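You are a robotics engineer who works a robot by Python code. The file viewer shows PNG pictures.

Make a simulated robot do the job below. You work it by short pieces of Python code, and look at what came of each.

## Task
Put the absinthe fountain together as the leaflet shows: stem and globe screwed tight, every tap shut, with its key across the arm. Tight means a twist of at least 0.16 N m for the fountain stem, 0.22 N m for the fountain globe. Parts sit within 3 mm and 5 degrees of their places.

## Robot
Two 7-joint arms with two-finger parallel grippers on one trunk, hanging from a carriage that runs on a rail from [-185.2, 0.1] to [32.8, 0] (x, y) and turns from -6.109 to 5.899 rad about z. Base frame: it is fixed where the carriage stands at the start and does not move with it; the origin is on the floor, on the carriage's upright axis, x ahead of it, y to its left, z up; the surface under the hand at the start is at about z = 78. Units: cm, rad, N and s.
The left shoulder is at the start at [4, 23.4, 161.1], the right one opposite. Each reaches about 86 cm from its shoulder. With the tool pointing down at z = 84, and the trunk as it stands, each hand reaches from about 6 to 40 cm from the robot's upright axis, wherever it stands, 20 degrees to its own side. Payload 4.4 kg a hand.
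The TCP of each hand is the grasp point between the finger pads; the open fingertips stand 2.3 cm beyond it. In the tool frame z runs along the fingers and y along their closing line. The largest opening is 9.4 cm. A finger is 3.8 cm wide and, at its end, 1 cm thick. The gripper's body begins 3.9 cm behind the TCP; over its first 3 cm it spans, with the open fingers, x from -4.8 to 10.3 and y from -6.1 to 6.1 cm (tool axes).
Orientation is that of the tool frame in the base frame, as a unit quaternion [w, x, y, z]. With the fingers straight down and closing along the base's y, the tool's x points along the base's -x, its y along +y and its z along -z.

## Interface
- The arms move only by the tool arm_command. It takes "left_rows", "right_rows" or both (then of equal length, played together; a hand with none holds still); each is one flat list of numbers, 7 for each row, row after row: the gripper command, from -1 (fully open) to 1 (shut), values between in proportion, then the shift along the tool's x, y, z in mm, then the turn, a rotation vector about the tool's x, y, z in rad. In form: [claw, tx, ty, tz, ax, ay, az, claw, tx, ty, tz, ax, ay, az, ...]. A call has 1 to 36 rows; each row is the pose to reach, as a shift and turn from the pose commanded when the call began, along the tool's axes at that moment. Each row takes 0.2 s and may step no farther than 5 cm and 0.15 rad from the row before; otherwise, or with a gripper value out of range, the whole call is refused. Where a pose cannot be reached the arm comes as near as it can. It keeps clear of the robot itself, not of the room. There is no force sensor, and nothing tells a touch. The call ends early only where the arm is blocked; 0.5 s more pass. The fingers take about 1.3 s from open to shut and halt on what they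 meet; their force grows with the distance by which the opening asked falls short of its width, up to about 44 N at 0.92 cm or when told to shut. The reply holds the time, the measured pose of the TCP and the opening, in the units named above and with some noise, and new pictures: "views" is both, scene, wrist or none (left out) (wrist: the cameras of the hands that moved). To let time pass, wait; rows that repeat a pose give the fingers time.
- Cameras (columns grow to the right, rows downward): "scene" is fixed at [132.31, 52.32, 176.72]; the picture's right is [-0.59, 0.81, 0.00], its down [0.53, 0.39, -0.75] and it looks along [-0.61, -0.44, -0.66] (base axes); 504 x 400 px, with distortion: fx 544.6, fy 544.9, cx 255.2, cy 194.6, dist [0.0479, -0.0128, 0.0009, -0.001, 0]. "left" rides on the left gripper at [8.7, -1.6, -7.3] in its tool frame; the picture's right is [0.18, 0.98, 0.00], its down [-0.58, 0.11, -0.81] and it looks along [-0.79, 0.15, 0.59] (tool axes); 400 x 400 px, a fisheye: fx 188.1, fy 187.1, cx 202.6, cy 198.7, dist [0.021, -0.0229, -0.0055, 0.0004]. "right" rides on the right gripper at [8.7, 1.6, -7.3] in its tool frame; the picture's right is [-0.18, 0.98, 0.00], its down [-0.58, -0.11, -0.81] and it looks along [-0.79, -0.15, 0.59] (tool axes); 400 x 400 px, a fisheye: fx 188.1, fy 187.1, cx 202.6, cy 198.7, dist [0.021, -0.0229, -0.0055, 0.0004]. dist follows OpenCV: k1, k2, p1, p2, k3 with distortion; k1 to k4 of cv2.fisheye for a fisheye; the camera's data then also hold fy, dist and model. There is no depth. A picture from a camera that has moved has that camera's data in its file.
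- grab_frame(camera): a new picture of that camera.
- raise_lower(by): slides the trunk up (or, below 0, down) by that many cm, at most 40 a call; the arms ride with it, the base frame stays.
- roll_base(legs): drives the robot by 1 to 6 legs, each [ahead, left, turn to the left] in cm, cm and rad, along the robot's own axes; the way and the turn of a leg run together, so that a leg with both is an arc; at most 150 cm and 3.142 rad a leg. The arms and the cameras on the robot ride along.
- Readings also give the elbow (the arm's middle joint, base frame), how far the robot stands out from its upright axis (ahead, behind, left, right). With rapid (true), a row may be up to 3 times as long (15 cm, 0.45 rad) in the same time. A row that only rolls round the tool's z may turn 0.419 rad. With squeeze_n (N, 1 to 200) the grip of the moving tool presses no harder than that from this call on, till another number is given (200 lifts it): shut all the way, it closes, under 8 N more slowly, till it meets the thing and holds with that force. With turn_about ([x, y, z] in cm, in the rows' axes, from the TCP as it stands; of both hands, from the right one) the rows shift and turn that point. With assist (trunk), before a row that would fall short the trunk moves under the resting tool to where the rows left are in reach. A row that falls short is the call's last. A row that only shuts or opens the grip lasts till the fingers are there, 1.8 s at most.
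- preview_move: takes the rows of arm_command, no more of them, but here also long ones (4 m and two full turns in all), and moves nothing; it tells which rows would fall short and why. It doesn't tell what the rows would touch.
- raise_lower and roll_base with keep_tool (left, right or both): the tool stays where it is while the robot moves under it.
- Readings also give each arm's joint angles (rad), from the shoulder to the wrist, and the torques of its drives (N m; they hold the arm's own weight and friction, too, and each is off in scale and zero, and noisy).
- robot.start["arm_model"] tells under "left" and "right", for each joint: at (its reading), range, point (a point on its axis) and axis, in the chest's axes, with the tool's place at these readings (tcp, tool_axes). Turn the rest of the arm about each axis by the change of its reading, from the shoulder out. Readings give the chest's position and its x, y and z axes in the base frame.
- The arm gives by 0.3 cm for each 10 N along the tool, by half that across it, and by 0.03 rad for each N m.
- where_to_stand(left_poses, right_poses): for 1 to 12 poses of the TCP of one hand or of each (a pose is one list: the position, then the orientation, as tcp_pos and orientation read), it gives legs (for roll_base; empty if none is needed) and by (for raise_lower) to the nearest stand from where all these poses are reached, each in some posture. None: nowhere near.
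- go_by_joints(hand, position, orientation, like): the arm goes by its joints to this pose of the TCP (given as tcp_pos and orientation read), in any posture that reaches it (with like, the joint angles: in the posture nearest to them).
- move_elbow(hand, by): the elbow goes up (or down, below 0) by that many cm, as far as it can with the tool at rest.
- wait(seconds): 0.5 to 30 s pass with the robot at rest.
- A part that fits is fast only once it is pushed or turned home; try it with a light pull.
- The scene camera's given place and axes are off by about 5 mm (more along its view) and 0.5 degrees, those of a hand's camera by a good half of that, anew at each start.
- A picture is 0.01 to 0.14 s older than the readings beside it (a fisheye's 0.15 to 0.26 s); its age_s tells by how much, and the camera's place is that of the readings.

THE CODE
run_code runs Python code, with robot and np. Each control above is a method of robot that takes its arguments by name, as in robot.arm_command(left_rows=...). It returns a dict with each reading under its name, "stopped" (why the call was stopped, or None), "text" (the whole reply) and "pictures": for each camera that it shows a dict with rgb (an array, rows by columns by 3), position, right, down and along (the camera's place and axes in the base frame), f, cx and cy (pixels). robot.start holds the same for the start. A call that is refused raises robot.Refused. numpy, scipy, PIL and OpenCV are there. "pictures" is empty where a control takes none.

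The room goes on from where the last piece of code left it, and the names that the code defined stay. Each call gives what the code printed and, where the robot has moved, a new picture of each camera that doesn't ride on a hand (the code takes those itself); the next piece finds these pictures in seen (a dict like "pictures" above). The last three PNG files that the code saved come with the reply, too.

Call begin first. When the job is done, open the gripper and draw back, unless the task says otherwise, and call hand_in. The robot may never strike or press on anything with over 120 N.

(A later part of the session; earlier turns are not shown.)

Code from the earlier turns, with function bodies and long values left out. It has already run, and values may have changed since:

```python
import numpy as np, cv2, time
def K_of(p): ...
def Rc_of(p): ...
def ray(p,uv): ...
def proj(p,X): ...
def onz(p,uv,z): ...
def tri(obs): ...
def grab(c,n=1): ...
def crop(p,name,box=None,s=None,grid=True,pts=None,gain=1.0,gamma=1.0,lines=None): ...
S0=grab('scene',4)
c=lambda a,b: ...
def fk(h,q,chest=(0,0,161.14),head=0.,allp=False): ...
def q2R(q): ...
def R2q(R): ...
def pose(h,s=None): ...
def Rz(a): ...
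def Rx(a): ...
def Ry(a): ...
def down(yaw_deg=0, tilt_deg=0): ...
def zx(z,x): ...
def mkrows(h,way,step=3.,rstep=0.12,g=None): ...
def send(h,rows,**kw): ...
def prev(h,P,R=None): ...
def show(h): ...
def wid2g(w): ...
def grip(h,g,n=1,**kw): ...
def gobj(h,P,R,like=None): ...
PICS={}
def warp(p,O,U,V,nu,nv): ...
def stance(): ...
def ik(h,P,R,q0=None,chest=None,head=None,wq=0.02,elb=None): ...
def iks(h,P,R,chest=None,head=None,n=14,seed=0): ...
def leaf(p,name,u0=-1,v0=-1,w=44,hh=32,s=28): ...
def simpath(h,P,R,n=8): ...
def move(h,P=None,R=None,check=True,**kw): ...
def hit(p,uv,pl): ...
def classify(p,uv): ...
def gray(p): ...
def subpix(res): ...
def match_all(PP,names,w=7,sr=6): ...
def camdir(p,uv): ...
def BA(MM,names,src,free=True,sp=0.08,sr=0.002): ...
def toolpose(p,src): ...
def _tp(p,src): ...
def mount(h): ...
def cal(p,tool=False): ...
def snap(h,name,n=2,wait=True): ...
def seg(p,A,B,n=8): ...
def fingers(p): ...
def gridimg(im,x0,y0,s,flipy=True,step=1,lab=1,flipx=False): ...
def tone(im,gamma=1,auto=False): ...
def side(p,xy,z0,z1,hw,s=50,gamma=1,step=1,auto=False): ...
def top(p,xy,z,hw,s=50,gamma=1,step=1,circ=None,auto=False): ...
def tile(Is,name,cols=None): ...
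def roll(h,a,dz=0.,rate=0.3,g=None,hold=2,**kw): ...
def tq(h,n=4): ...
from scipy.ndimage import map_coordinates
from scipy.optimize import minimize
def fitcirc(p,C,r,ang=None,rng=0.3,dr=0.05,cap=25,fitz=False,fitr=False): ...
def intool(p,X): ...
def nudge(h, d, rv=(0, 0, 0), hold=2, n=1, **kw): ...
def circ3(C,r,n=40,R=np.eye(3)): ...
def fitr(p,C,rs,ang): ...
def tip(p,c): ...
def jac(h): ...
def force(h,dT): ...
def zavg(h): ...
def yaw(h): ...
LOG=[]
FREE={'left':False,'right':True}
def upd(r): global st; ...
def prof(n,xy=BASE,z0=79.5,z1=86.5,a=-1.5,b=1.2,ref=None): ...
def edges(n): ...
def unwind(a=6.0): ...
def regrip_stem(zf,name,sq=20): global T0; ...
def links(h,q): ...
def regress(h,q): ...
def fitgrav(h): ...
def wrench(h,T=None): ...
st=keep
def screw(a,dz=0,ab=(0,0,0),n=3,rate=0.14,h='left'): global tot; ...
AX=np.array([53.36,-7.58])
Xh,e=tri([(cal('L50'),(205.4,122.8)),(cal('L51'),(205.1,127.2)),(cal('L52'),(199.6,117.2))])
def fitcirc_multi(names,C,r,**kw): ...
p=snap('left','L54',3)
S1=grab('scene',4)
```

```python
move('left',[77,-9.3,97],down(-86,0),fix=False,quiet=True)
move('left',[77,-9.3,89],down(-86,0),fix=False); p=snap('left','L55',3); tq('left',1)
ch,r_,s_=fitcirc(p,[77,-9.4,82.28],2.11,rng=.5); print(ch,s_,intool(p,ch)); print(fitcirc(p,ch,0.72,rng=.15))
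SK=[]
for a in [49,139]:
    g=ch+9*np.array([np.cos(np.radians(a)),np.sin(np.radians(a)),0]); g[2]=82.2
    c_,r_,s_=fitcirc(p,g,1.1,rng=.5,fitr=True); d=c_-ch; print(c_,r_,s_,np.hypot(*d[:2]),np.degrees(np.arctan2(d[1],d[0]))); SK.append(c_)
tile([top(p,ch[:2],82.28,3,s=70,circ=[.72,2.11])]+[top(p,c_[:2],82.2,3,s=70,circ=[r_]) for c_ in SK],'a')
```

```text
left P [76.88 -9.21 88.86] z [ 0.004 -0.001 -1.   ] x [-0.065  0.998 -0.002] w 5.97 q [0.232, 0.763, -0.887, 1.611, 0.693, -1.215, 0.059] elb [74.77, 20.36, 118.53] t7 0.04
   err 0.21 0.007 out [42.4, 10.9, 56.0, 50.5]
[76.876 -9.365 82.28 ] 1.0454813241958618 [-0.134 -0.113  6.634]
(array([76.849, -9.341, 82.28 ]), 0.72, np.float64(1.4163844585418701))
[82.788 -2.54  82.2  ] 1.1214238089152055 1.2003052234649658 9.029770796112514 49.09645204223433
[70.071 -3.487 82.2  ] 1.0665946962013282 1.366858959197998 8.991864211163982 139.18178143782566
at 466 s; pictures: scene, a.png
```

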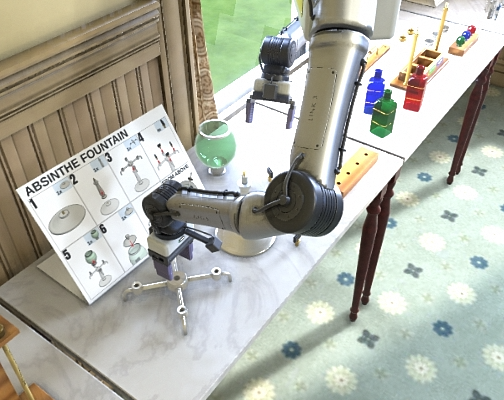

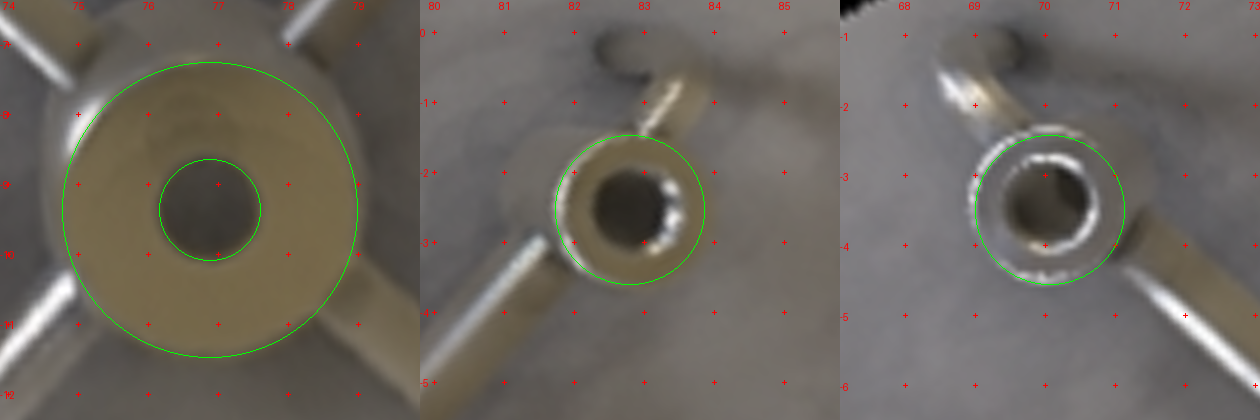

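```python
grip('left',wid2g(7.5))
e=intool(p,[76.86,-9.35,82.28]); Rr=pose('left')[1]
nudge('left',np.array([76.86,-9.35,84.8])-p['TP'][0],n=4); p=snap('left','L56',3)
ch,r_,s_=fitcirc(p,[76.86,-9.35,82.28],0.72,rng=.3); e=intool(p,ch); print(ch,s_,e)
assert np.hypot(*e[:2])<0.4 and s_>0.9
nudge('left',np.r_[ch[:2],82.75]-p['TP'][0],n=3); p=snap('left','L57',3)
ch,r_,s_=fitcirc(p,[76.86,-9.35,82.28],0.72,rng=.3); e=intool(p,ch); print(ch,s_,e,p['TP'][1][:,2],wrench('left',tq('left',2)))
crop(p,'a',(80,80,330,240),s=4)
```

```text
left width 7.56
[76.931 -9.371 82.28 ] 1.3589290380477905 [0.142 0.051 2.469]
[76.899 -9.346 82.28 ] 1.541868805885315 [-0.039  0.044  0.385] [ 0.005 -0.001 -1.   ] [ 0.304 -0.284 -1.333  0.036  0.037  0.   ]
at 472 s; pictures: scene, a.png
```

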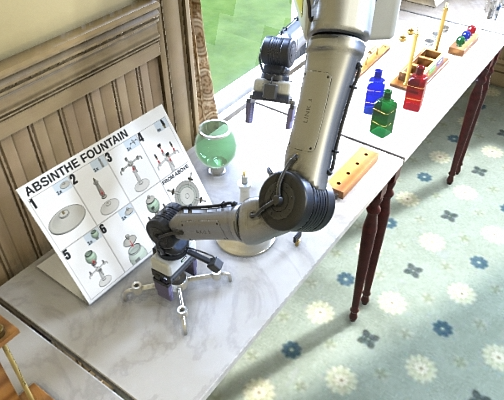

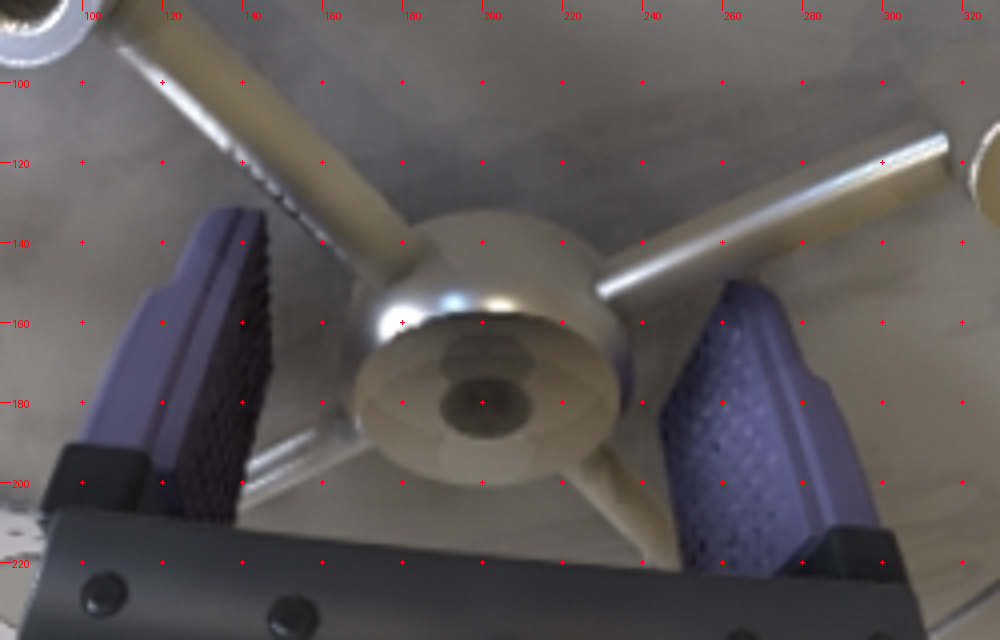

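```python
FREE['left']=False
grip('left',1,squeeze_n=8); upd(robot.wait(seconds=1)); grip('left',1,squeeze_n=30)
nudge('left',[0,0,3],n=4); p=snap('left','L58',3); pt=cal('L58',True)
print(st['left_gripper_width'],wrench('left',tq('left',2)))
ch,r_,s_=fitcirc(pt,[0,0,0.39],0.72,rng=.4); print(ch,s_)
for sg in (1,-1):
    print(fitcirc(pt,[6.364,6.364*sg,0.45],1.1,rng=.4,fitz=True), fitcirc(cal('L57',True),[6.364,6.364*sg,0.45],1.1,rng=.4,fitz=True))
crop(p,'a',(40,40,370,240),s=3.5)
```

```text
left width 5.33
left width 5.27
5.27 [ 0.221 -0.35   1.527  0.032  0.008  0.005]
[-0.072  0.043  0.39 ] 1.2200372219085693
(array([6.446, 6.366, 0.324]), 1.1, np.float64(1.3568280935287476)) (array([6.445, 6.413, 0.381]), 1.1, np.float64(1.3447024822235107))
(array([ 6.27 , -6.485,  0.537]), 1.1, np.float64(2.1273341178894043)) (array([ 6.286, -6.485,  0.551]), 1.1, np.float64(2.2207486629486084))
at 479 s; pictures: scene, a.png
```

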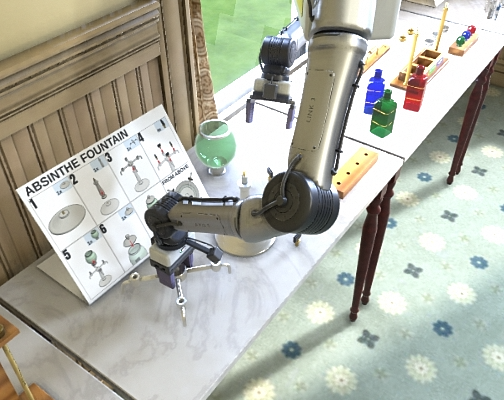

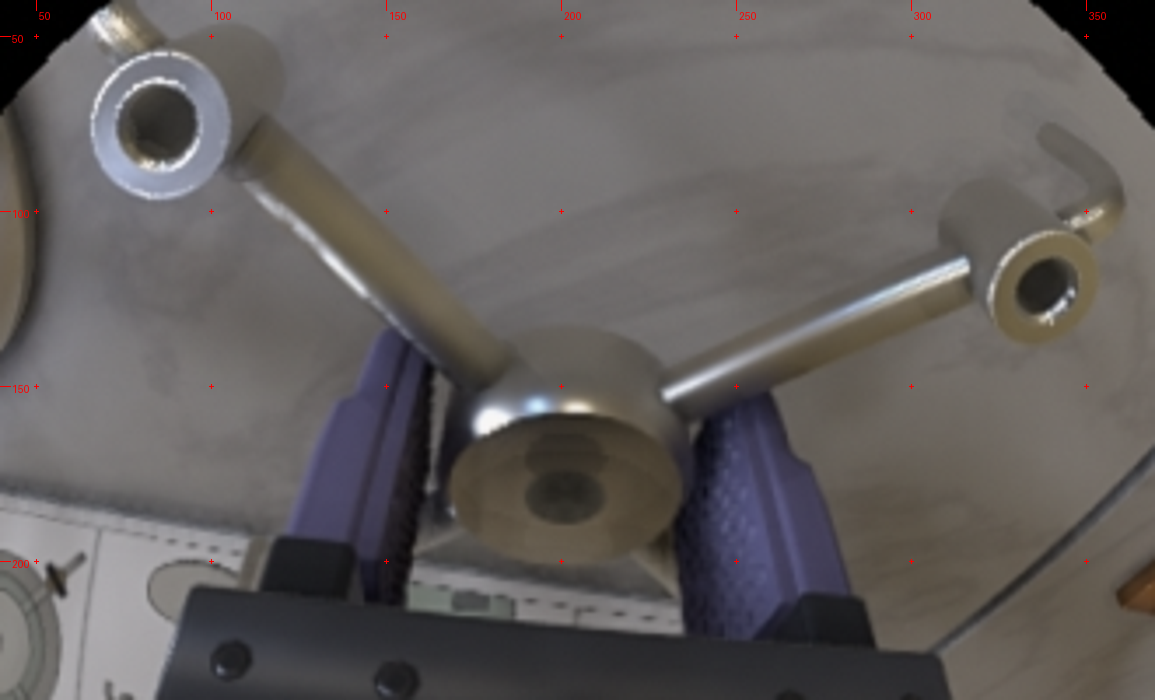

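```python
move('left',[77,-7,103],down(-88,0),fix=False)
upd(robot.raise_lower(by=5))
move('right',[35,-13.5,101.],down(20,30),fix=False)
print(simpath('left',np.array([*AX,106]),down(-90,0))[-1])
move('left',[*AX,106],down(-90,0)); p=snap('left','L59',3); pt=cal('L59',True); pr_=snap('right','R20',3)
ch,r_,s_=fitcirc(pt,[0,0,0.39],0.72,rng=.4); print('hub in tool',ch,s_)
cf,r_,s_=fitcirc(p,[*AX,95.15],1.725); print('flange',cf,s_,intool(p,cf))
tile([crop(p,None,(120,40,290,220),s=4),side(pr_,AX,92,106,5,s=50)],'a')
```

```text
left P [ 77.18  -7.05 103.  ] z [ 0.004 -0.004 -1.   ] x [-0.04   0.999 -0.004] w 5.27 q [0.241, 0.997, -0.775, 2.035, 0.853, -1.447, 0.159] elb [78.46, 24.98, 125.1] t7 -0.04
   err 0.19 0.008 out [40.9, 10.9, 62.0, 50.5]
right P [ 34.77 -13.47 101.38] z [ 0.47   0.171 -0.866] x [-0.813 -0.297 -0.5  ] w 9.39 q [-0.283, 0.567, -1.012, 2.182, 0.113, -1.038, -0.152] elb [-4.45, -23.54, 118.69] t7 -0.05
   err 0.45 0.001 out [40.9, 10.6, 62.1, 49.2]
(array([ 0.101,  0.646, -1.09 ,  2.291,  0.38 , -1.73 ,  0.541]), 3.383435761609145e-06, array([ 69.147,  20.958, 119.88 ]))
left P [ 53.4   -7.63 106.07] z [-0.004 -0.001 -1.   ] x [ 0.003  1.    -0.001] w 5.27 q [0.108, 0.646, -1.093, 2.29, 0.387, -1.728, 0.541] elb [69.42, 20.8, 119.85] t7 0.01
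   err 0.09 0.005 out [27.1, 10.6, 51.5, 49.2]
hub in tool [-0.067  0.046  0.39 ] 1.4067248106002808
flange [53.391 -7.604 95.15 ] 1.1354200839996338 [ 0.056  0.089 10.89 ]
at 488 s; pictures: scene, a.png
```

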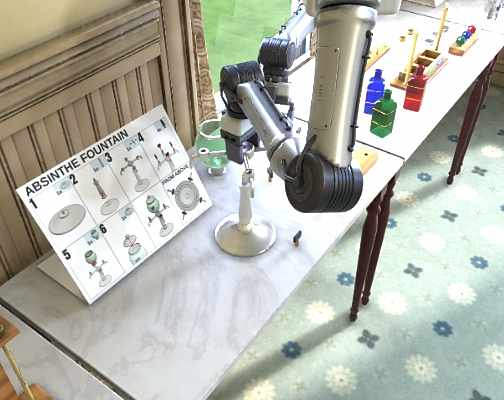

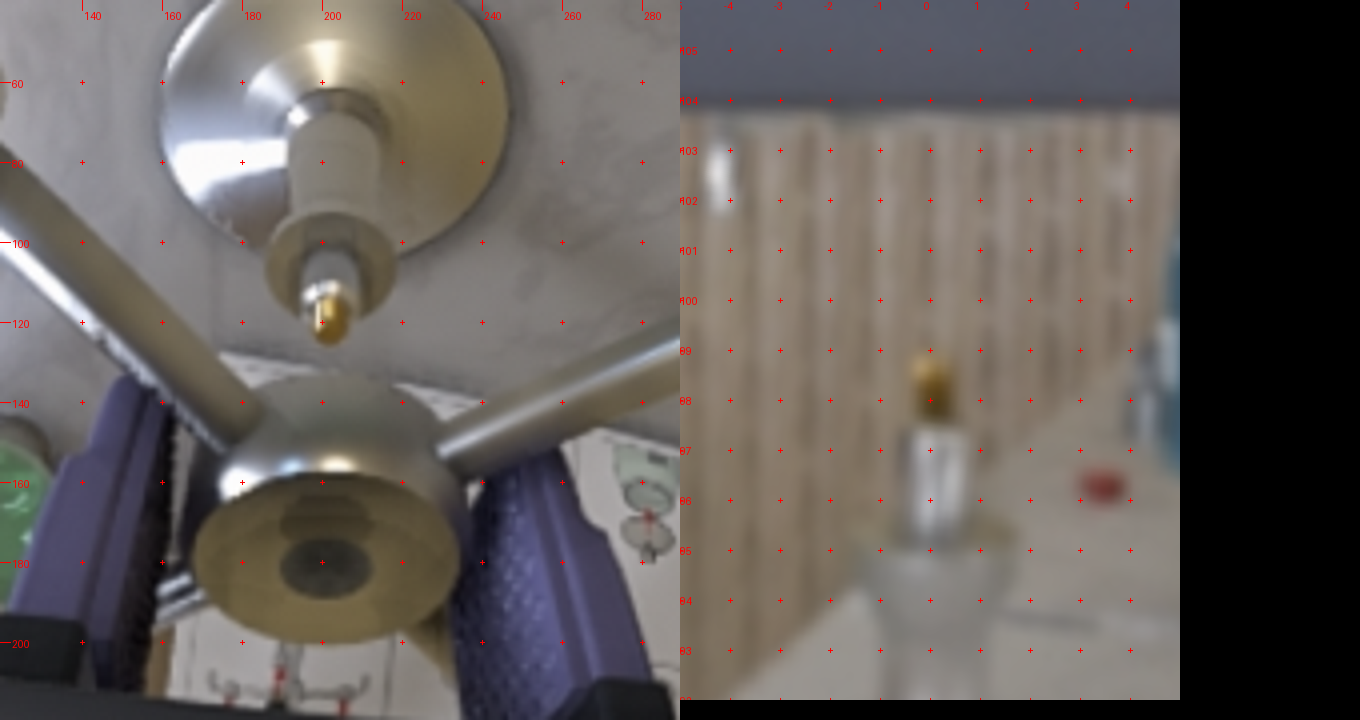

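```python
HB=np.array([-0.06,0.04,2.7])
nudge('left',np.r_[AX,99.2]-tip(p,HB),n=5); p=snap('left','L60',3)
e=np.r_[AX,99.2]-tip(p,HB); print(e); 
cf,r_,s_=fitcirc(p,[*AX,95.15],1.725,ang=np.arange(0,181,4)); print('flange',cf,s_,intool(p,cf))
nudge('left',[e[0],e[1],-0.3]); T0=tq('left',3); z0=zavg('left'); cz=0; print(z0)
for i in range(16):
    nudge('left',[0,0,-0.3]); cz-=0.3; T=tq('left',1); F=force('left',T-T0); print(round(cz,2),zavg('left'),F)
    if F[2]<-6: break
p=snap('left','L61',3); pr_=snap('right','R21',3); print(tip(p,HB))
tile([crop(p,None,(120,60,290,220),s=4),side(pr_,AX,92,104,5,s=55)],'a')
```

```text
[-0.176 -0.203  0.103]
flange [53.34  -7.655 95.15 ] 1.4235923290252686 [-0.333 -0.139  6.648]
[ 53.389  -7.515 101.505]
-0.3 [ 53.412  -7.555 101.288] [-0.19   0.222  0.785 -0.021 -0.039 -0.017]
-0.6 [ 53.421  -7.525 100.987] [-0.122  0.459  0.83  -0.045 -0.046 -0.017]
-0.9 [ 53.336  -7.616 100.696] [-0.166  0.166  0.285 -0.059 -0.042  0.003]
-1.2 [ 53.366  -7.621 100.349] [-0.256 -0.105 -0.116  0.024 -0.035 -0.016]
-1.5 [ 53.341  -7.57  100.133] [-0.421  0.211  0.512 -0.012 -0.098  0.024]
-1.8 [53.293 -7.544 99.696] [-0.29   0.213  0.398 -0.002 -0.023  0.022]
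-2.1 [53.443 -7.53  99.549] [ 1.205  2.382 -0.504 -0.066 -0.013  0.003]
-2.4 [53.401 -7.487 99.203] [-0.407  0.524  0.893  0.013 -0.061  0.003]
-2.7 [53.456 -7.513 98.873] [ 1.208  2.388 -0.222 -0.027 -0.096  0.012]
-3.0 [53.422 -7.522 98.533] [ 0.058  0.757  0.277 -0.064 -0.011 -0.007]
-3.3 [53.324 -7.519 98.3  ] [-0.398  2.135 -0.311 -0.015  0.045  0.003]
-3.6 [53.345 -7.542 98.012] [-1.797  2.539 -1.848 -0.007 -0.032  0.003]
-3.9 [53.353 -7.527 98.007] [  0.548   1.173 -10.393  -0.118   0.047  -0.007]
[53.38  -7.564 95.376]
at 509 s; pictures: scene, a.png
```

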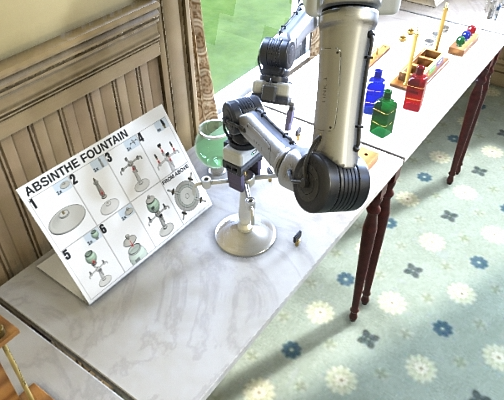

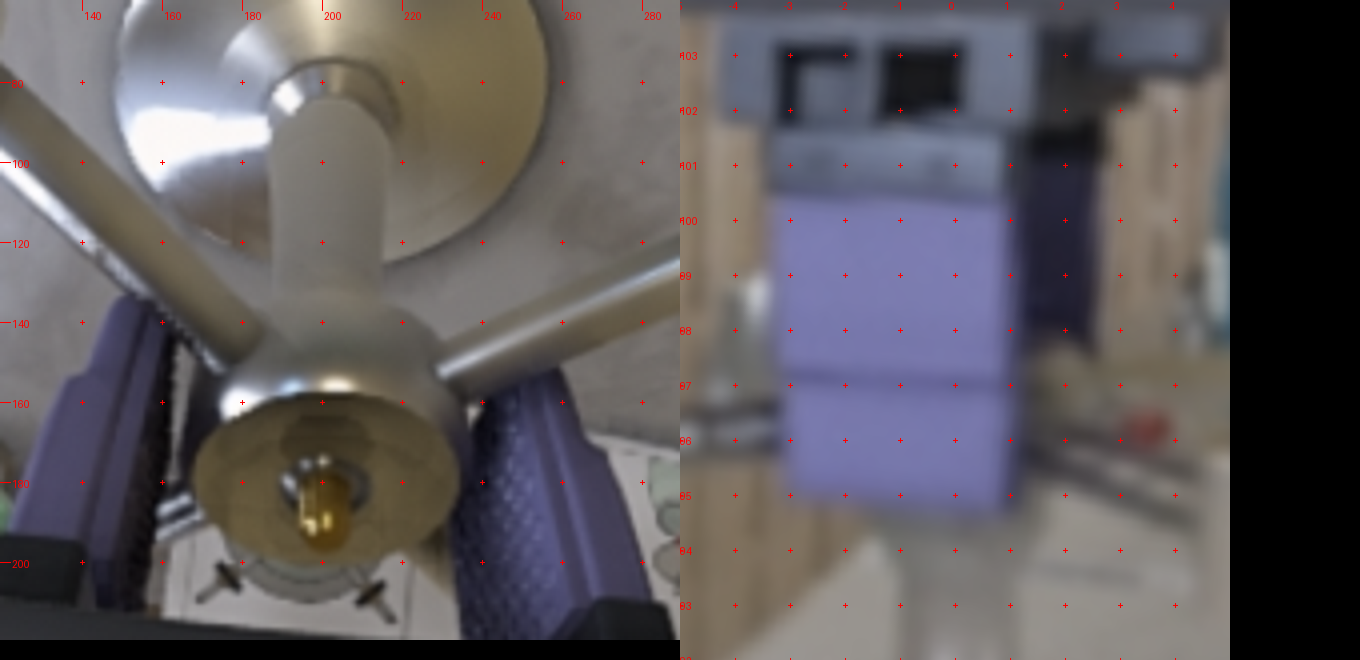

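```python
nudge('left',[0,0,0.25]); grip('left',wid2g(7.5)); FREE['left']=True
nudge('left',[0,0,6],n=4); p=snap('left','L62',3); pr_=snap('right','R22',4)
def sock(a,r=9.0,z=97.55): return np.array([AX[0]+r*np.cos(np.radians(a)),AX[1]+r*np.sin(np.radians(a)),z])
ch,r_,s_=fitcirc(p,[*AX,97.65],2.11); print(ch,s_)
for a in [45,135]:
    c_,r_,s_=fitcirc(p,sock(a),1.1,rng=.5); d=c_-ch; print(c_,r_,s_,np.hypot(*d[:2]),np.degrees(np.arctan2(d[1],d[0])))
tile([crop(p,None,(40,20,370,220),s=2.2),side(pr_,AX,92,102,5,s=55)],'a')
```

```text
left width 7.44
[53.349 -7.644 97.65 ] 1.2373710870742798
[59.951 -1.236 97.55 ] 1.1 1.5554460287094116 9.200364560851932 44.14657821738747
[46.959 -1.275 97.55 ] 1.1 1.5445990562438965 9.021935932594495 135.09004702427345
at 513 s; pictures: scene, a.png
```

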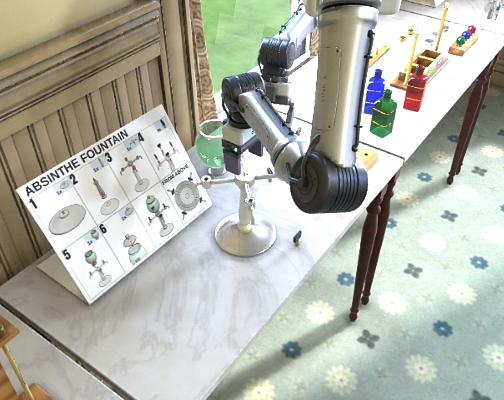

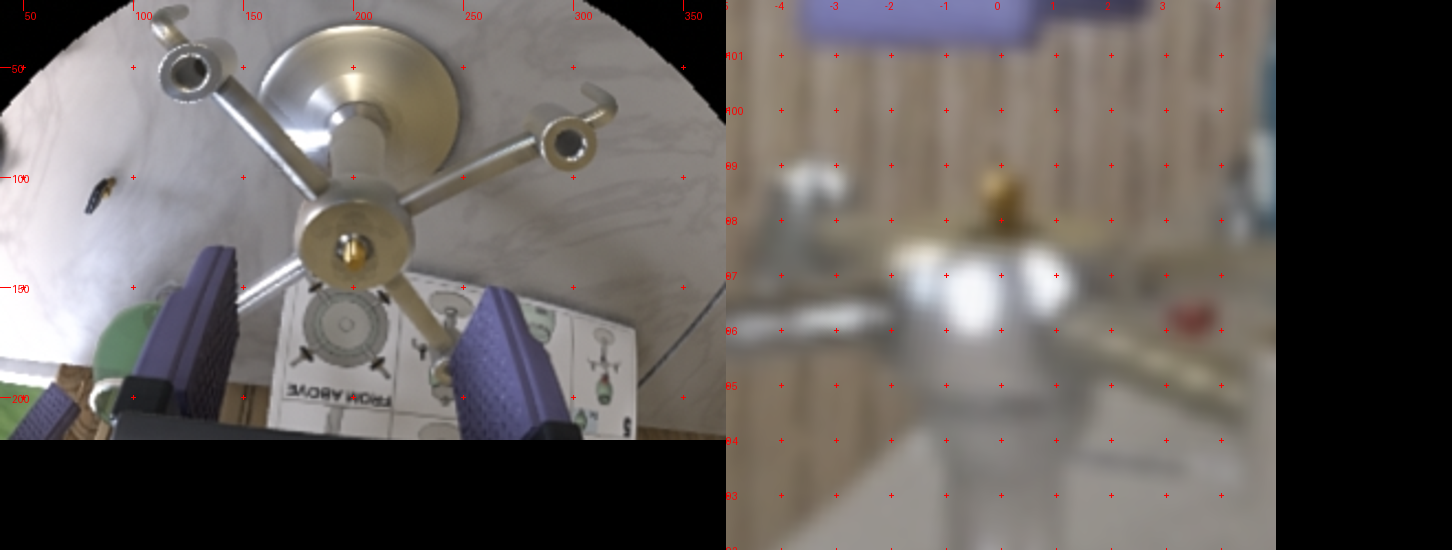

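```python
for P,R in [([34,5,104],down(-90,0)),([32.4,5.2,89],down(-90,0))]: print(simpath('left',np.array(P,float),R)[-1])
move('left',[34,5,104],down(-90,0),fix=False)
move('left',[32.4,5.2,88],down(-90,0),fix=False); snap('left','L63',3); tq('left',1)
move('left',[32.4,5.2,88],down(-10,0),fix=False); snap('left','L64',3); tq('left',1)
tile([crop(PICS[n],None,(150,70,250,170),s=6) for n in ['L63','L64']],'a')
```

```text
(array([-0.266,  0.507, -1.47 ,  2.264, -0.219, -1.731,  0.759]), 2.960061594059524e-06, array([ 56.942,  28.19 , 118.016]))
(array([-0.27 ,  0.418, -1.402,  1.751, -0.206, -1.301,  0.783]), 3.682615523822722e-06, array([ 54.402,  26.418, 116.802]))
left P [ 33.99   4.84 103.98] z [ 0.003  0.    -1.   ] x [0. 1. 0.] w 7.44 q [-0.258, 0.497, -1.475, 2.255, -0.215, -1.738, 0.761] elb [56.65, 27.88, 117.6] t7 -0.01
   err 0.16 0.003 out [27.1, 11.8, 45.0, 49.2]
left P [32.2   5.17 88.13] z [-0.007  0.004 -1.   ] x [0.001 1.    0.004] w 7.44 q [-0.22, 0.412, -1.459, 1.717, -0.175, -1.29, 0.827] elb [55.33, 25.1, 116.29] t7 -0.01
   err 0.24 0.008 out [27.1, 13.1, 42.2, 49.2]
left P [32.63  5.17 87.87] z [ 0.006 -0.    -1.   ] x [-0.986  0.165 -0.006] w 7.44 q [-0.569, 0.293, -0.981, 1.714, -0.349, -1.18, 1.833] elb [45.45, 30.99, 119.38] t7 -0.05
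   err 0.27 0.01 out [27.1, 22.3, 39.3, 49.2]
at 522 s; pictures: scene, a.png
```

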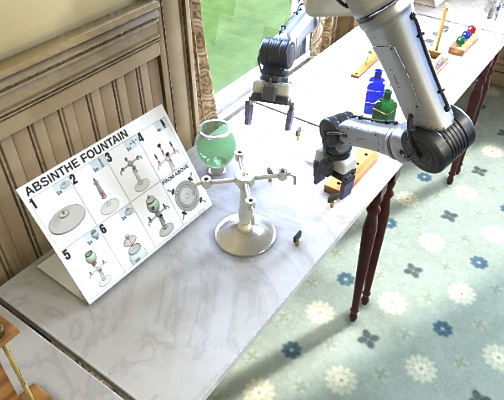

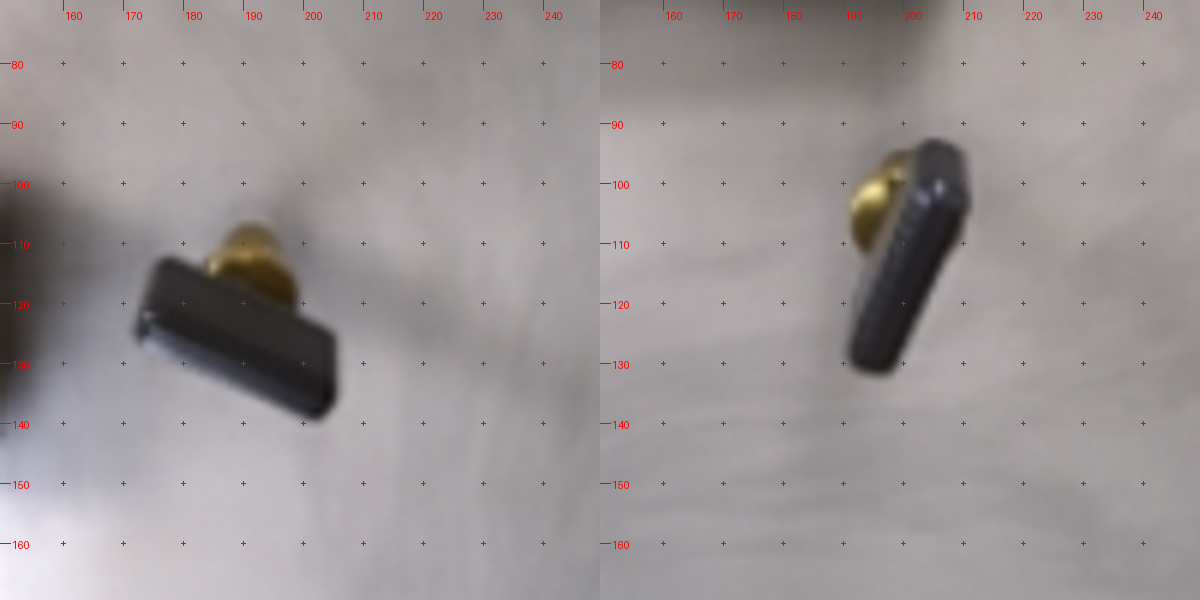

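```python
Xt,e=tri([(cal('L63'),(188.3,130.3)),(cal('L64'),(200.2,114.8))]); print(Xt,e)
move('left',[33,8,90],down(-110,10),fix=False)
move('left',[33,7,87],down(-112,28),fix=False); p=snap('left','L65',3); tq('left',1)
tile([side(p,Xt[:2],76.5,83,2.5,s=100,step=.5)]+[top(cal(n),Xt[:2],Xt[2],2.5,s=80,step=.5) for n in ['L63','L64']],'a')
```

```text
[31.059  5.002 81.72 ] [array([-0.3, -0.4]), array([-0.3,  0.4])]
left P [32.98  8.   89.92] z [-0.059 -0.163 -0.985] x [ 0.339  0.925 -0.173] w 7.44 q [-0.185, 0.543, -1.604, 1.817, -0.321, -1.148, 0.661] elb [59.44, 27.04, 118.07] t7 0.05
   err 0.08 0.002 out [27.1, 13.4, 46.5, 49.2]
left P [32.88  7.01 86.85] z [-0.172 -0.435 -0.884] x [ 0.331  0.82  -0.468] w 7.44 q [-0.215, 0.569, -1.576, 1.66, -0.656, -0.74, 0.873] elb [59.49, 28.56, 118.71] t7 -0.05
   err 0.19 0.004 out [27.1, 12.9, 47.7, 49.2]
at 528 s; pictures: scene, a.png
```

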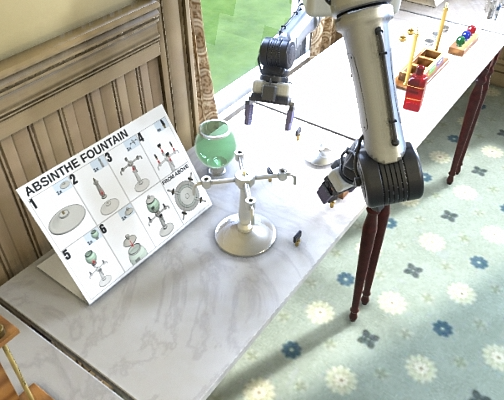

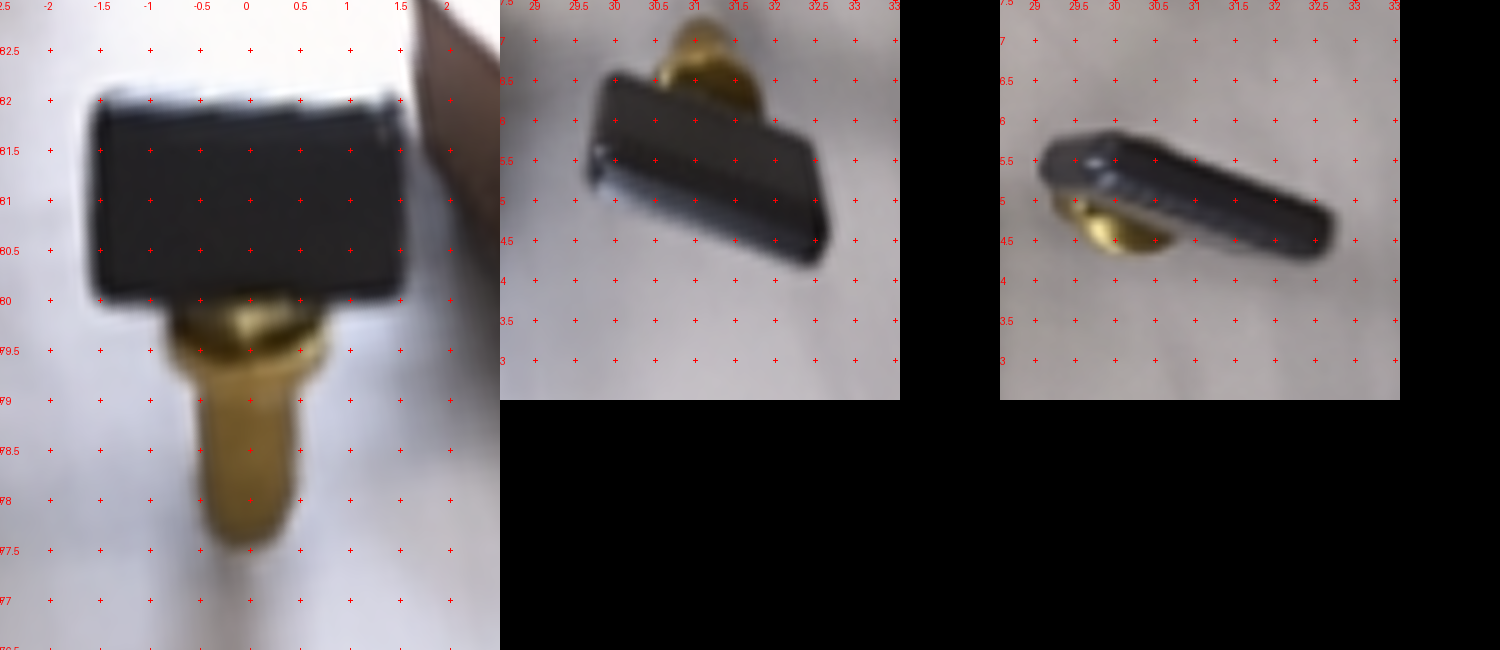

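```python
from scipy.spatial import ConvexHull
def blade_pts(x,y,zt,th,L=1.6,W=0.3,H=1.9,rr=0.13):
    pts=[]
    dirs=np.array([[1,0,0],[0,1,0],[0,0,1],[.707,.707,0],[.707,0,.707],[0,.707,.707],[.577,.577,.577]])
    for sx in(1,-1):
        for sy in(1,-1):
            for sz in(1,-1):
                s=np.array([sx,sy,sz]); pts.append(s*(np.array([L,W,H/2])-rr+dirs*rr))
    return np.vstack(pts)@Rz(th).T+[x,y,zt-H/2]
def hull2(p,X,n=120):
    uv=proj(p,X); H=uv[ConvexHull(uv).vertices]; H=np.vstack([H,H[:1]]); d=np.r_[0,np.cumsum(np.linalg.norm(np.diff(H,axis=0),axis=1))]
    t=np.linspace(0,d[-1],n,endpoint=False); P=np.c_[np.interp(t,d,H[:,0]),np.interp(t,d,H[:,1])]
    k=np.clip(np.searchsorted(d,t,side='right')-1,0,len(H)-2); T=H[k+1]-H[k]; T/=np.linalg.norm(T,axis=1)[:,None]+1e-9
    return P,np.c_[T[:,1],-T[:,0]]
def fitblade(ps,x,y,zt,th,rng=0.4,arng=0.2,fitz=False):
    G=[np.log(cv2.GaussianBlur(p['rgb'].astype(np.float32).mean(2),(0,0),0.6)+25) for p in ps]
    def sc(v,d=0.9):
        s=0
        for p,g in zip(ps,G):
            P,N=hull2(p,blade_pts(v[0],v[1],v[3] if fitz else zt,v[2]))
            a=P+N*d; b=P-N*d
            s+=np.mean(np.clip(map_coordinates(g,[a[:,1],a[:,0]],order=1)-map_coordinates(g,[b[:,1],b[:,0]],order=1),-0.1,0.9))
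        return s/len(ps)
    ex=[zt] if fitz else []
    best=max((sc([x+dx,y+dy,th+da]+ex,2.0),dx,dy,da) for dx in np.arange(-rng,rng+.01,.13) for dy in np.arange(-rng,rng+.01,.13) for da in np.arange(-arng,arng+.01,.1))
    v=np.array([x+best[1],y+best[2],th+best[3]]+ex)
    for d in (1.6,0.9):
        s=minimize(lambda v:-sc(v,d),v,method='Nelder-Mead',options=dict(xatol=1e-3,fatol=1e-5,initial_simplex=np.vstack([v,v+0.04*np.eye(len(v))]))); v=s.x
    return v,-s.fun
def showblade(p,v,zt,s=6,hw=45):
    P,N=hull2(p,blade_pts(v[0],v[1],zt,v[2])); c0=P.mean(0)
    return crop(p,None,(c0[0]-hw,c0[1]-hw,c0[0]+hw,c0[1]+hw),s=s,lines=[np.vstack([P,P[:1]]),proj(p,circ3([v[0],v[1],zt-4.25],.35))],grid=False)
ps=[cal(n) for n in ['L63','L64','L65']]
v,s_=fitblade(ps,31.1,5.0,82.05,np.radians(-20),fitz=True,rng=.26); print(v,np.degrees(v[2]),s_)
for p in ps: print(fitblade([p],*v[:2],v[3],v[2],rng=.13,arng=.1))
tile([showblade(p,v,v[3],5) for p in ps],'a')
```

```text
[31.131  5.081 -0.353 81.951] -20.243585268566612 0.4281093180179596
(array([31.144,  5.063, -0.368]), np.float64(0.41377943754196167))
(array([31.196,  5.075, -0.352]), np.float64(0.4493621289730072))
(array([31.062,  4.961, -0.348]), np.float64(0.47328898310661316))
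at 528 s; pictures: a.png
```

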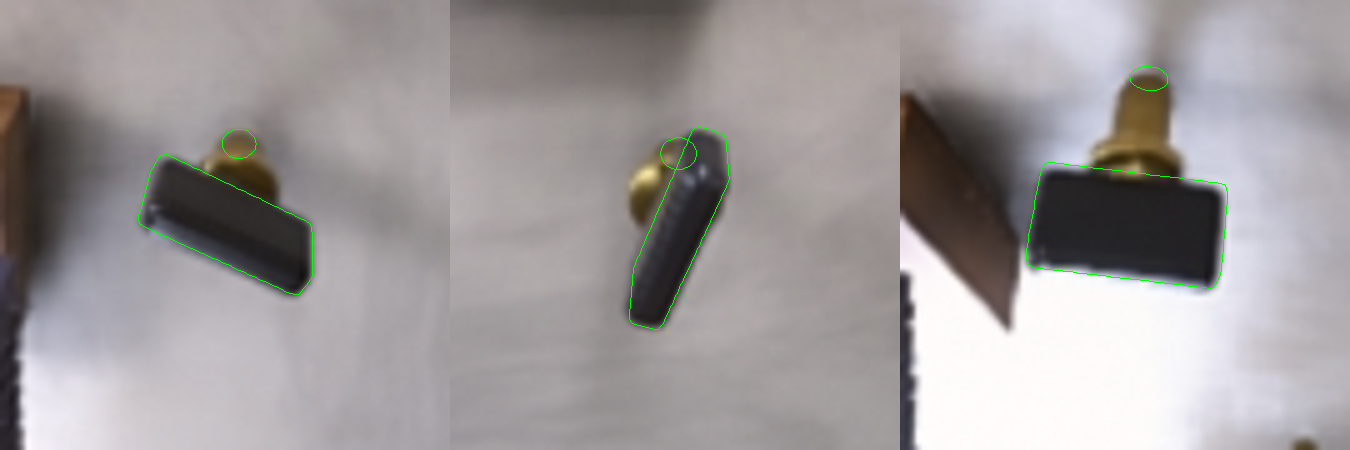

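```python
ZK=82.0; XO=0.2
def approach_tap(v,yw,tag):
    grip('left',wid2g(3.0))
    R=down(yw,0); off=R@np.array([XO,0,0])
    move('left',np.r_[v[:2],86.0]-off,R,quiet=True); p=snap('left',tag+'a',3)
    v2,s_=fitblade([p],*v[:2],ZK,v[2],rng=.39,arng=.1); print('at 86:',v2,np.degrees(v2[2]),s_,intool(p,[*v2[:2],ZK]))
    assert s_>0.25 and np.linalg.norm(v2[:2]-v[:2])<0.5
    for it in range(4):
        e=np.r_[v2[:2],82.9]-off-p['TP'][0]
        if it and abs((R.T@e)[1])<0.05 and abs((R.T@e)[0])<0.12 and abs(e[2])<0.1: break
        nudge('left',e,n=3 if it==0 else 1); p=snap('left',tag+'b',3)
        v2,s_=fitblade([p],*v2[:2],ZK,v2[2],rng=.13,arng=.0); print(v2,np.degrees(v2[2]),round(s_,2),intool(p,[*v2[:2],ZK]),yaw('left'))
    tile([showblade(cal(tag+'a'),v2,ZK,5,60),showblade(p,v2,ZK,5,60)],'a')
    return v2,p
move('left',[32,6,89],down(-70,5),fix=False)
move('left',[31.3,5,88],down(-20.3,0),fix=False)
v2,p=approach_tap(v,-20.3,'T2')
```

```text
left P [32.09  6.13 89.21] z [ 0.022 -0.086 -0.996] x [-0.341  0.936 -0.089] w 7.44 q [-0.368, 0.426, -1.328, 1.754, -0.353, -1.223, 1.115] elb [52.8, 29.37, 117.97] t7 -0.03
   err 0.26 0.009 out [27.1, 15.3, 43.1, 49.2]
left P [31.29  4.96 88.17] z [ 0.005  0.005 -1.   ] x [-0.938  0.347 -0.003] w 7.44 q [-0.543, 0.286, -1.037, 1.698, -0.353, -1.204, 1.691] elb [45.58, 30.29, 119.2] t7 -0.08
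   err 0.17 0.007 out [27.1, 21.5, 38.9, 49.1]
left width 3.21
at 86: [31.056  5.135 -0.353] -20.207357510986565 0.5123186707496643 [0.272 0.035 3.938]
[31.101  5.051 -0.359] -20.551941880943637 0.51 [ 0.246 -0.132  0.962] -20.28158629222559
[31.197  5.093 -0.351] -20.12795115971657 0.49 [0.185 0.092 0.983] -20.28158629222559
[31.141  5.071 -0.355] -20.359615545426067 0.49 [ 0.148 -0.043  0.918] -20.28158629222559
at 542 s; pictures: scene, a.png
```

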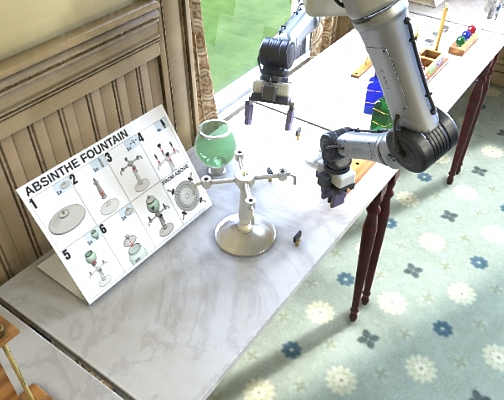

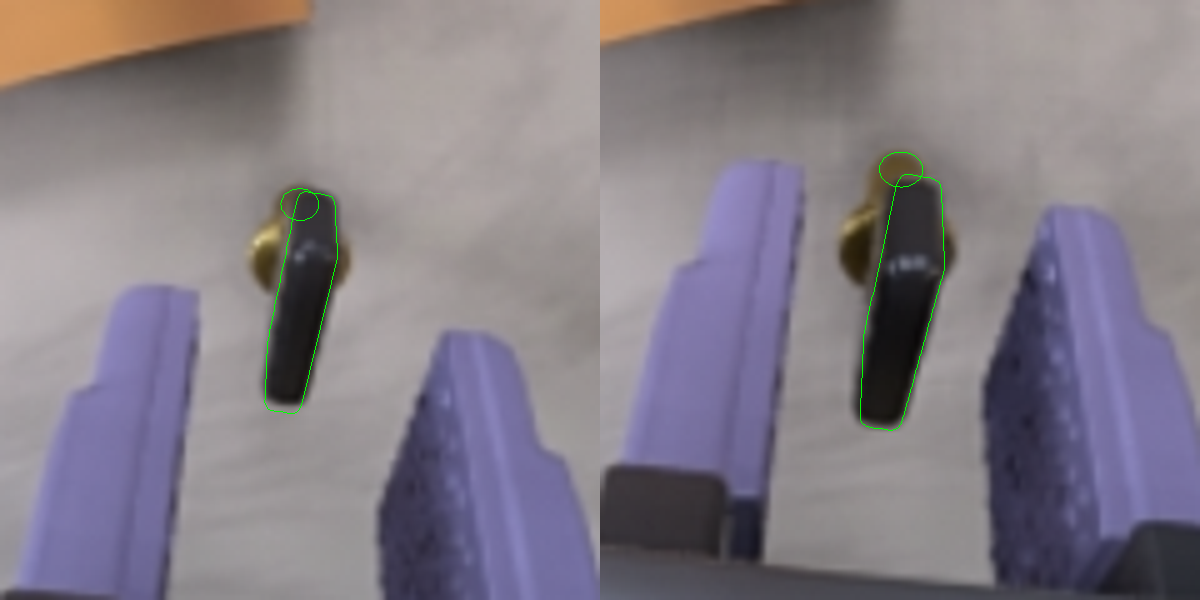

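```python
def take_tap(v2,p,tag):
    k=intool(p,[*v2[:2],ZK])
    grip('left',1,squeeze_n=5); upd(robot.wait(seconds=1)); grip('left',1,squeeze_n=30)
    nudge('left',[0,0,4],n=4); p2=snap('left',tag+'c',3); pt=cal(tag+'c',True)
    tipc=np.array([k[0],0,k[2]+4.22]); print('tip in tool',tipc,st['left_gripper_width'])
    tile([crop(q,None,(170,100,235,190),s=8,lines=[proj(pt,circ3(tipc,.35)),proj(pt,circ3(tipc-[0,0,.2],.5)),proj(pt,circ3(tipc-[0,0,1.85],.8))]) for q in (p,p2)],'a')
    return tipc
TIP=take_tap(v2,p,'T2')
```

```text
left width 0.69
left width 0.67
tip in tool [0.148 0.    5.138] 0.67
at 548 s; pictures: scene, a.png
```

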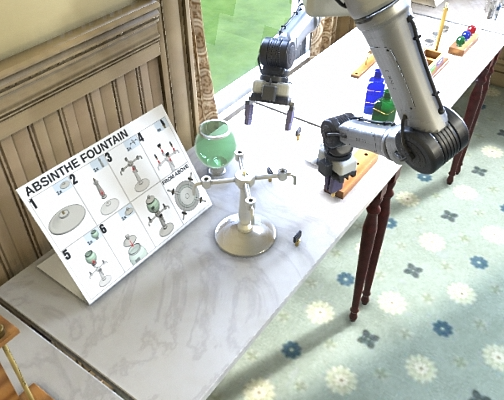

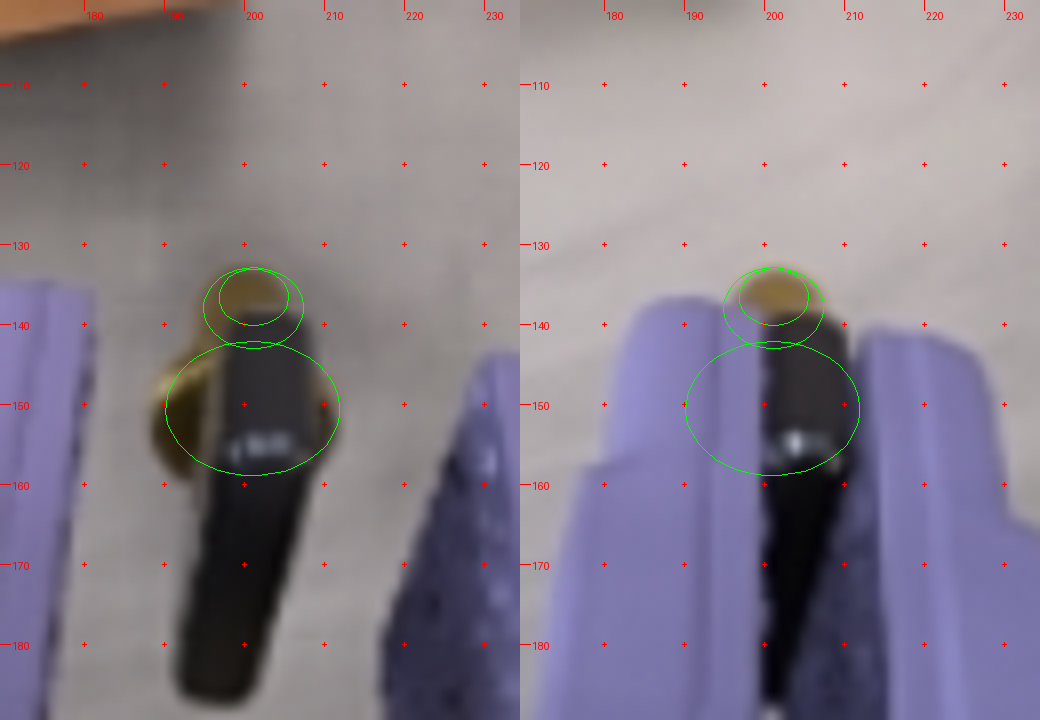

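```python
YO=0.06; TIP[1]=0.03; TIP[0]=0.16
move('right',[24,-22,106.],down(-10,15),fix=False)
move('left',[33,5,107],down(-70,0),fix=False)
ZS=97.6
def look_socket(a,yw,tag,z=105.0):
    S=sock(a,z=ZS); R=down(yw,0)
    move('left',np.r_[S[:2],z]-R@np.array([TIP[0],TIP[1],0]),R,quiet=True); p=snap('left',tag,3)
    c_,r_,s_=fitcirc(p,S,1.1,rng=.48); c2,r2,s2=fitcirc(p,c_,0.62,rng=.12,fitr=True)
    ch,_,sh=fitcirc(p,[*AX,97.7],2.11)
    d=c_-ch; print('socket',c_,round(s_,2),'inner',c2,round(r2,2),'hub',ch,round(sh,2),'r',np.hypot(*d[:2]),'ang',np.degrees(np.arctan2(d[1],d[0])),'in tool',intool(p,c_))
    return p,c_,ch
p,cs,ch=look_socket(135,-135,'T2d',106.5)
tile([top(p,cs[:2],ZS,2.5,s=100,circ=[1.1,.62]),crop(p,None,(100,50,350,220),s=3)],'a')
```

```text
right P [ 24.28 -22.35 106.04] z [ 0.253 -0.043 -0.966] x [-0.953  0.163 -0.257] w 9.39 q [-0.522, 0.756, -0.688, 2.44, 0.077, -1.311, 0.26] elb [-11.85, -23.76, 125.19] t7 -0.12
   err 0.45 0.005 out [27.1, 21.3, 38.8, 55.8]
left P [ 33.37   4.96 106.62] z [-0.004 -0.002 -1.   ] x [-0.337  0.941 -0.001] w 0.67 q [-0.415, 0.463, -1.353, 2.332, -0.316, -1.78, 0.955] elb [52.8, 31.09, 118.79] t7 0.02
   err 0.53 0.007 out [27.1, 16.4, 44.4, 55.7]
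socket [46.966 -1.1   97.6  ] 2.03 inner [46.967 -1.067 97.6  ] 0.58 hub [53.39  -7.516 97.7  ] 1.15 r 9.078747454854184 ang 135.0342577560648 in tool [0.197 0.136 8.953]
at 556 s; pictures: scene, a.png
```

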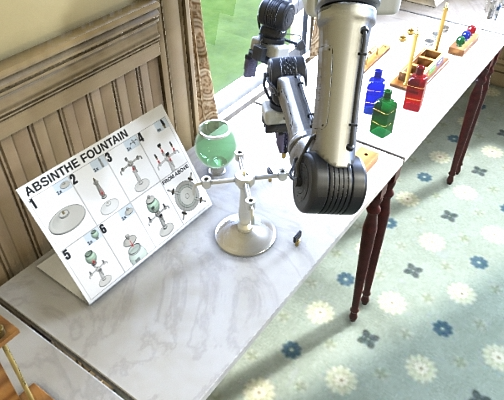

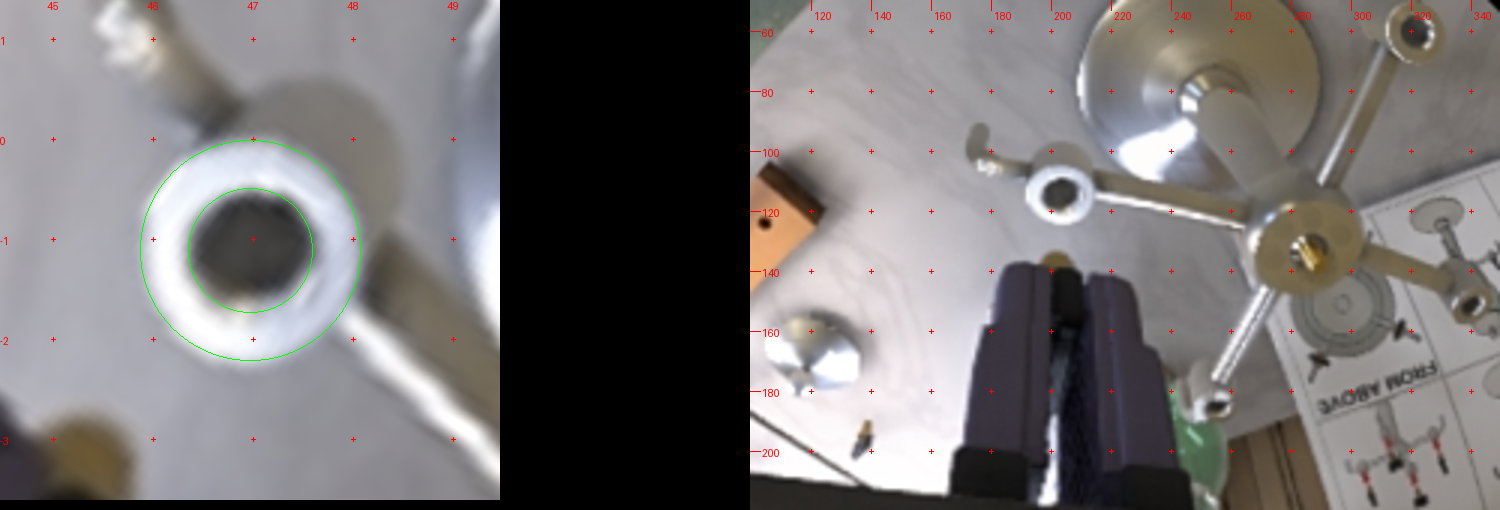

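```python
def insert_tap(p,cs,tag,fmax=9):
    global T0
    yw=yaw('left'); ang=yw+180+np.arange(-110,111,4)
    for it in range(4):
        e=np.r_[cs[:2],ZS+0.9]-tip(p,TIP)
        if it and np.hypot(*e[:2])<0.06: break
        if it: e[2]=0
        nudge('left',e,n=3 if it==0 else 1); p=snap('left',tag+'e',3)
        cs,r_,s_=fitcirc(p,cs,1.1,rng=.24,ang=ang); print('socket',cs,round(s_,2),'tip',tip(p,TIP))
    I1=top(p,cs[:2],ZS,2.5,s=100,circ=[1.1,.62])
    nudge('left',[0,0,-0.4]); T0=tq('left',2); cz=0
    for i in range(12):
        nudge('left',[0,0,-0.3]); cz-=0.3; T=tq('left',1); F=force('left',T-T0); P=zavg('left')+pose('left')[1]@TIP; print(round(cz,2),P,np.round(F[:3],1))
        if F[2]<-fmax+3 or np.hypot(*F[:2])>4.5: break
    p=snap('left',tag+'f',3); print('tip',tip(p,TIP),'depth',ZS-tip(p,TIP)[2])
    tile([I1,crop(p,None,(150,90,260,200),s=4.5)],'a'); return p
FREE['left']=False
p=insert_tap(p,cs,'T2')
```

```text
socket [46.855 -1.192 97.6  ] 2.15 tip [46.817 -1.145 98.54 ]
socket [46.895 -1.175 97.6  ] 2.0 tip [46.962 -1.241 98.487]
socket [46.834 -1.191 97.6  ] 2.12 tip [46.831 -1.13  98.485]
socket [46.841 -1.191 97.6  ] 2.2 tip [46.831 -1.13  98.485]
-0.3 [46.954 -1.128 97.77 ] [-0.4 -0.   0.2]
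-0.6 [46.914 -1.118 97.487] [-0.2 -0.1  0. ]
-0.9 [46.979 -1.006 97.232] [-2.5  1.1 -0.8]
-1.2 [46.968 -1.118 96.983] [-0.7  1.3 -0. ]
-1.5 [46.923 -1.061 96.609] [-1.4  2.3 -0.6]
-1.8 [46.973 -1.019 96.333] [-1.1  0.1  0.7]
-2.1 [46.912 -1.138 95.965] [-0.4  0.6  0.1]
-2.4 [46.991 -1.08  95.655] [-0.1 -0.2 -1.5]
-2.7 [46.961 -1.075 95.457] [-0.6  0.1 -2.1]
-3.0 [47.053 -1.073 95.38 ] [-2.3  0.7 -8.4]
tip [47.046 -1.074 95.407] depth 2.1927681613845067
at 576 s; pictures: scene, a.png
```

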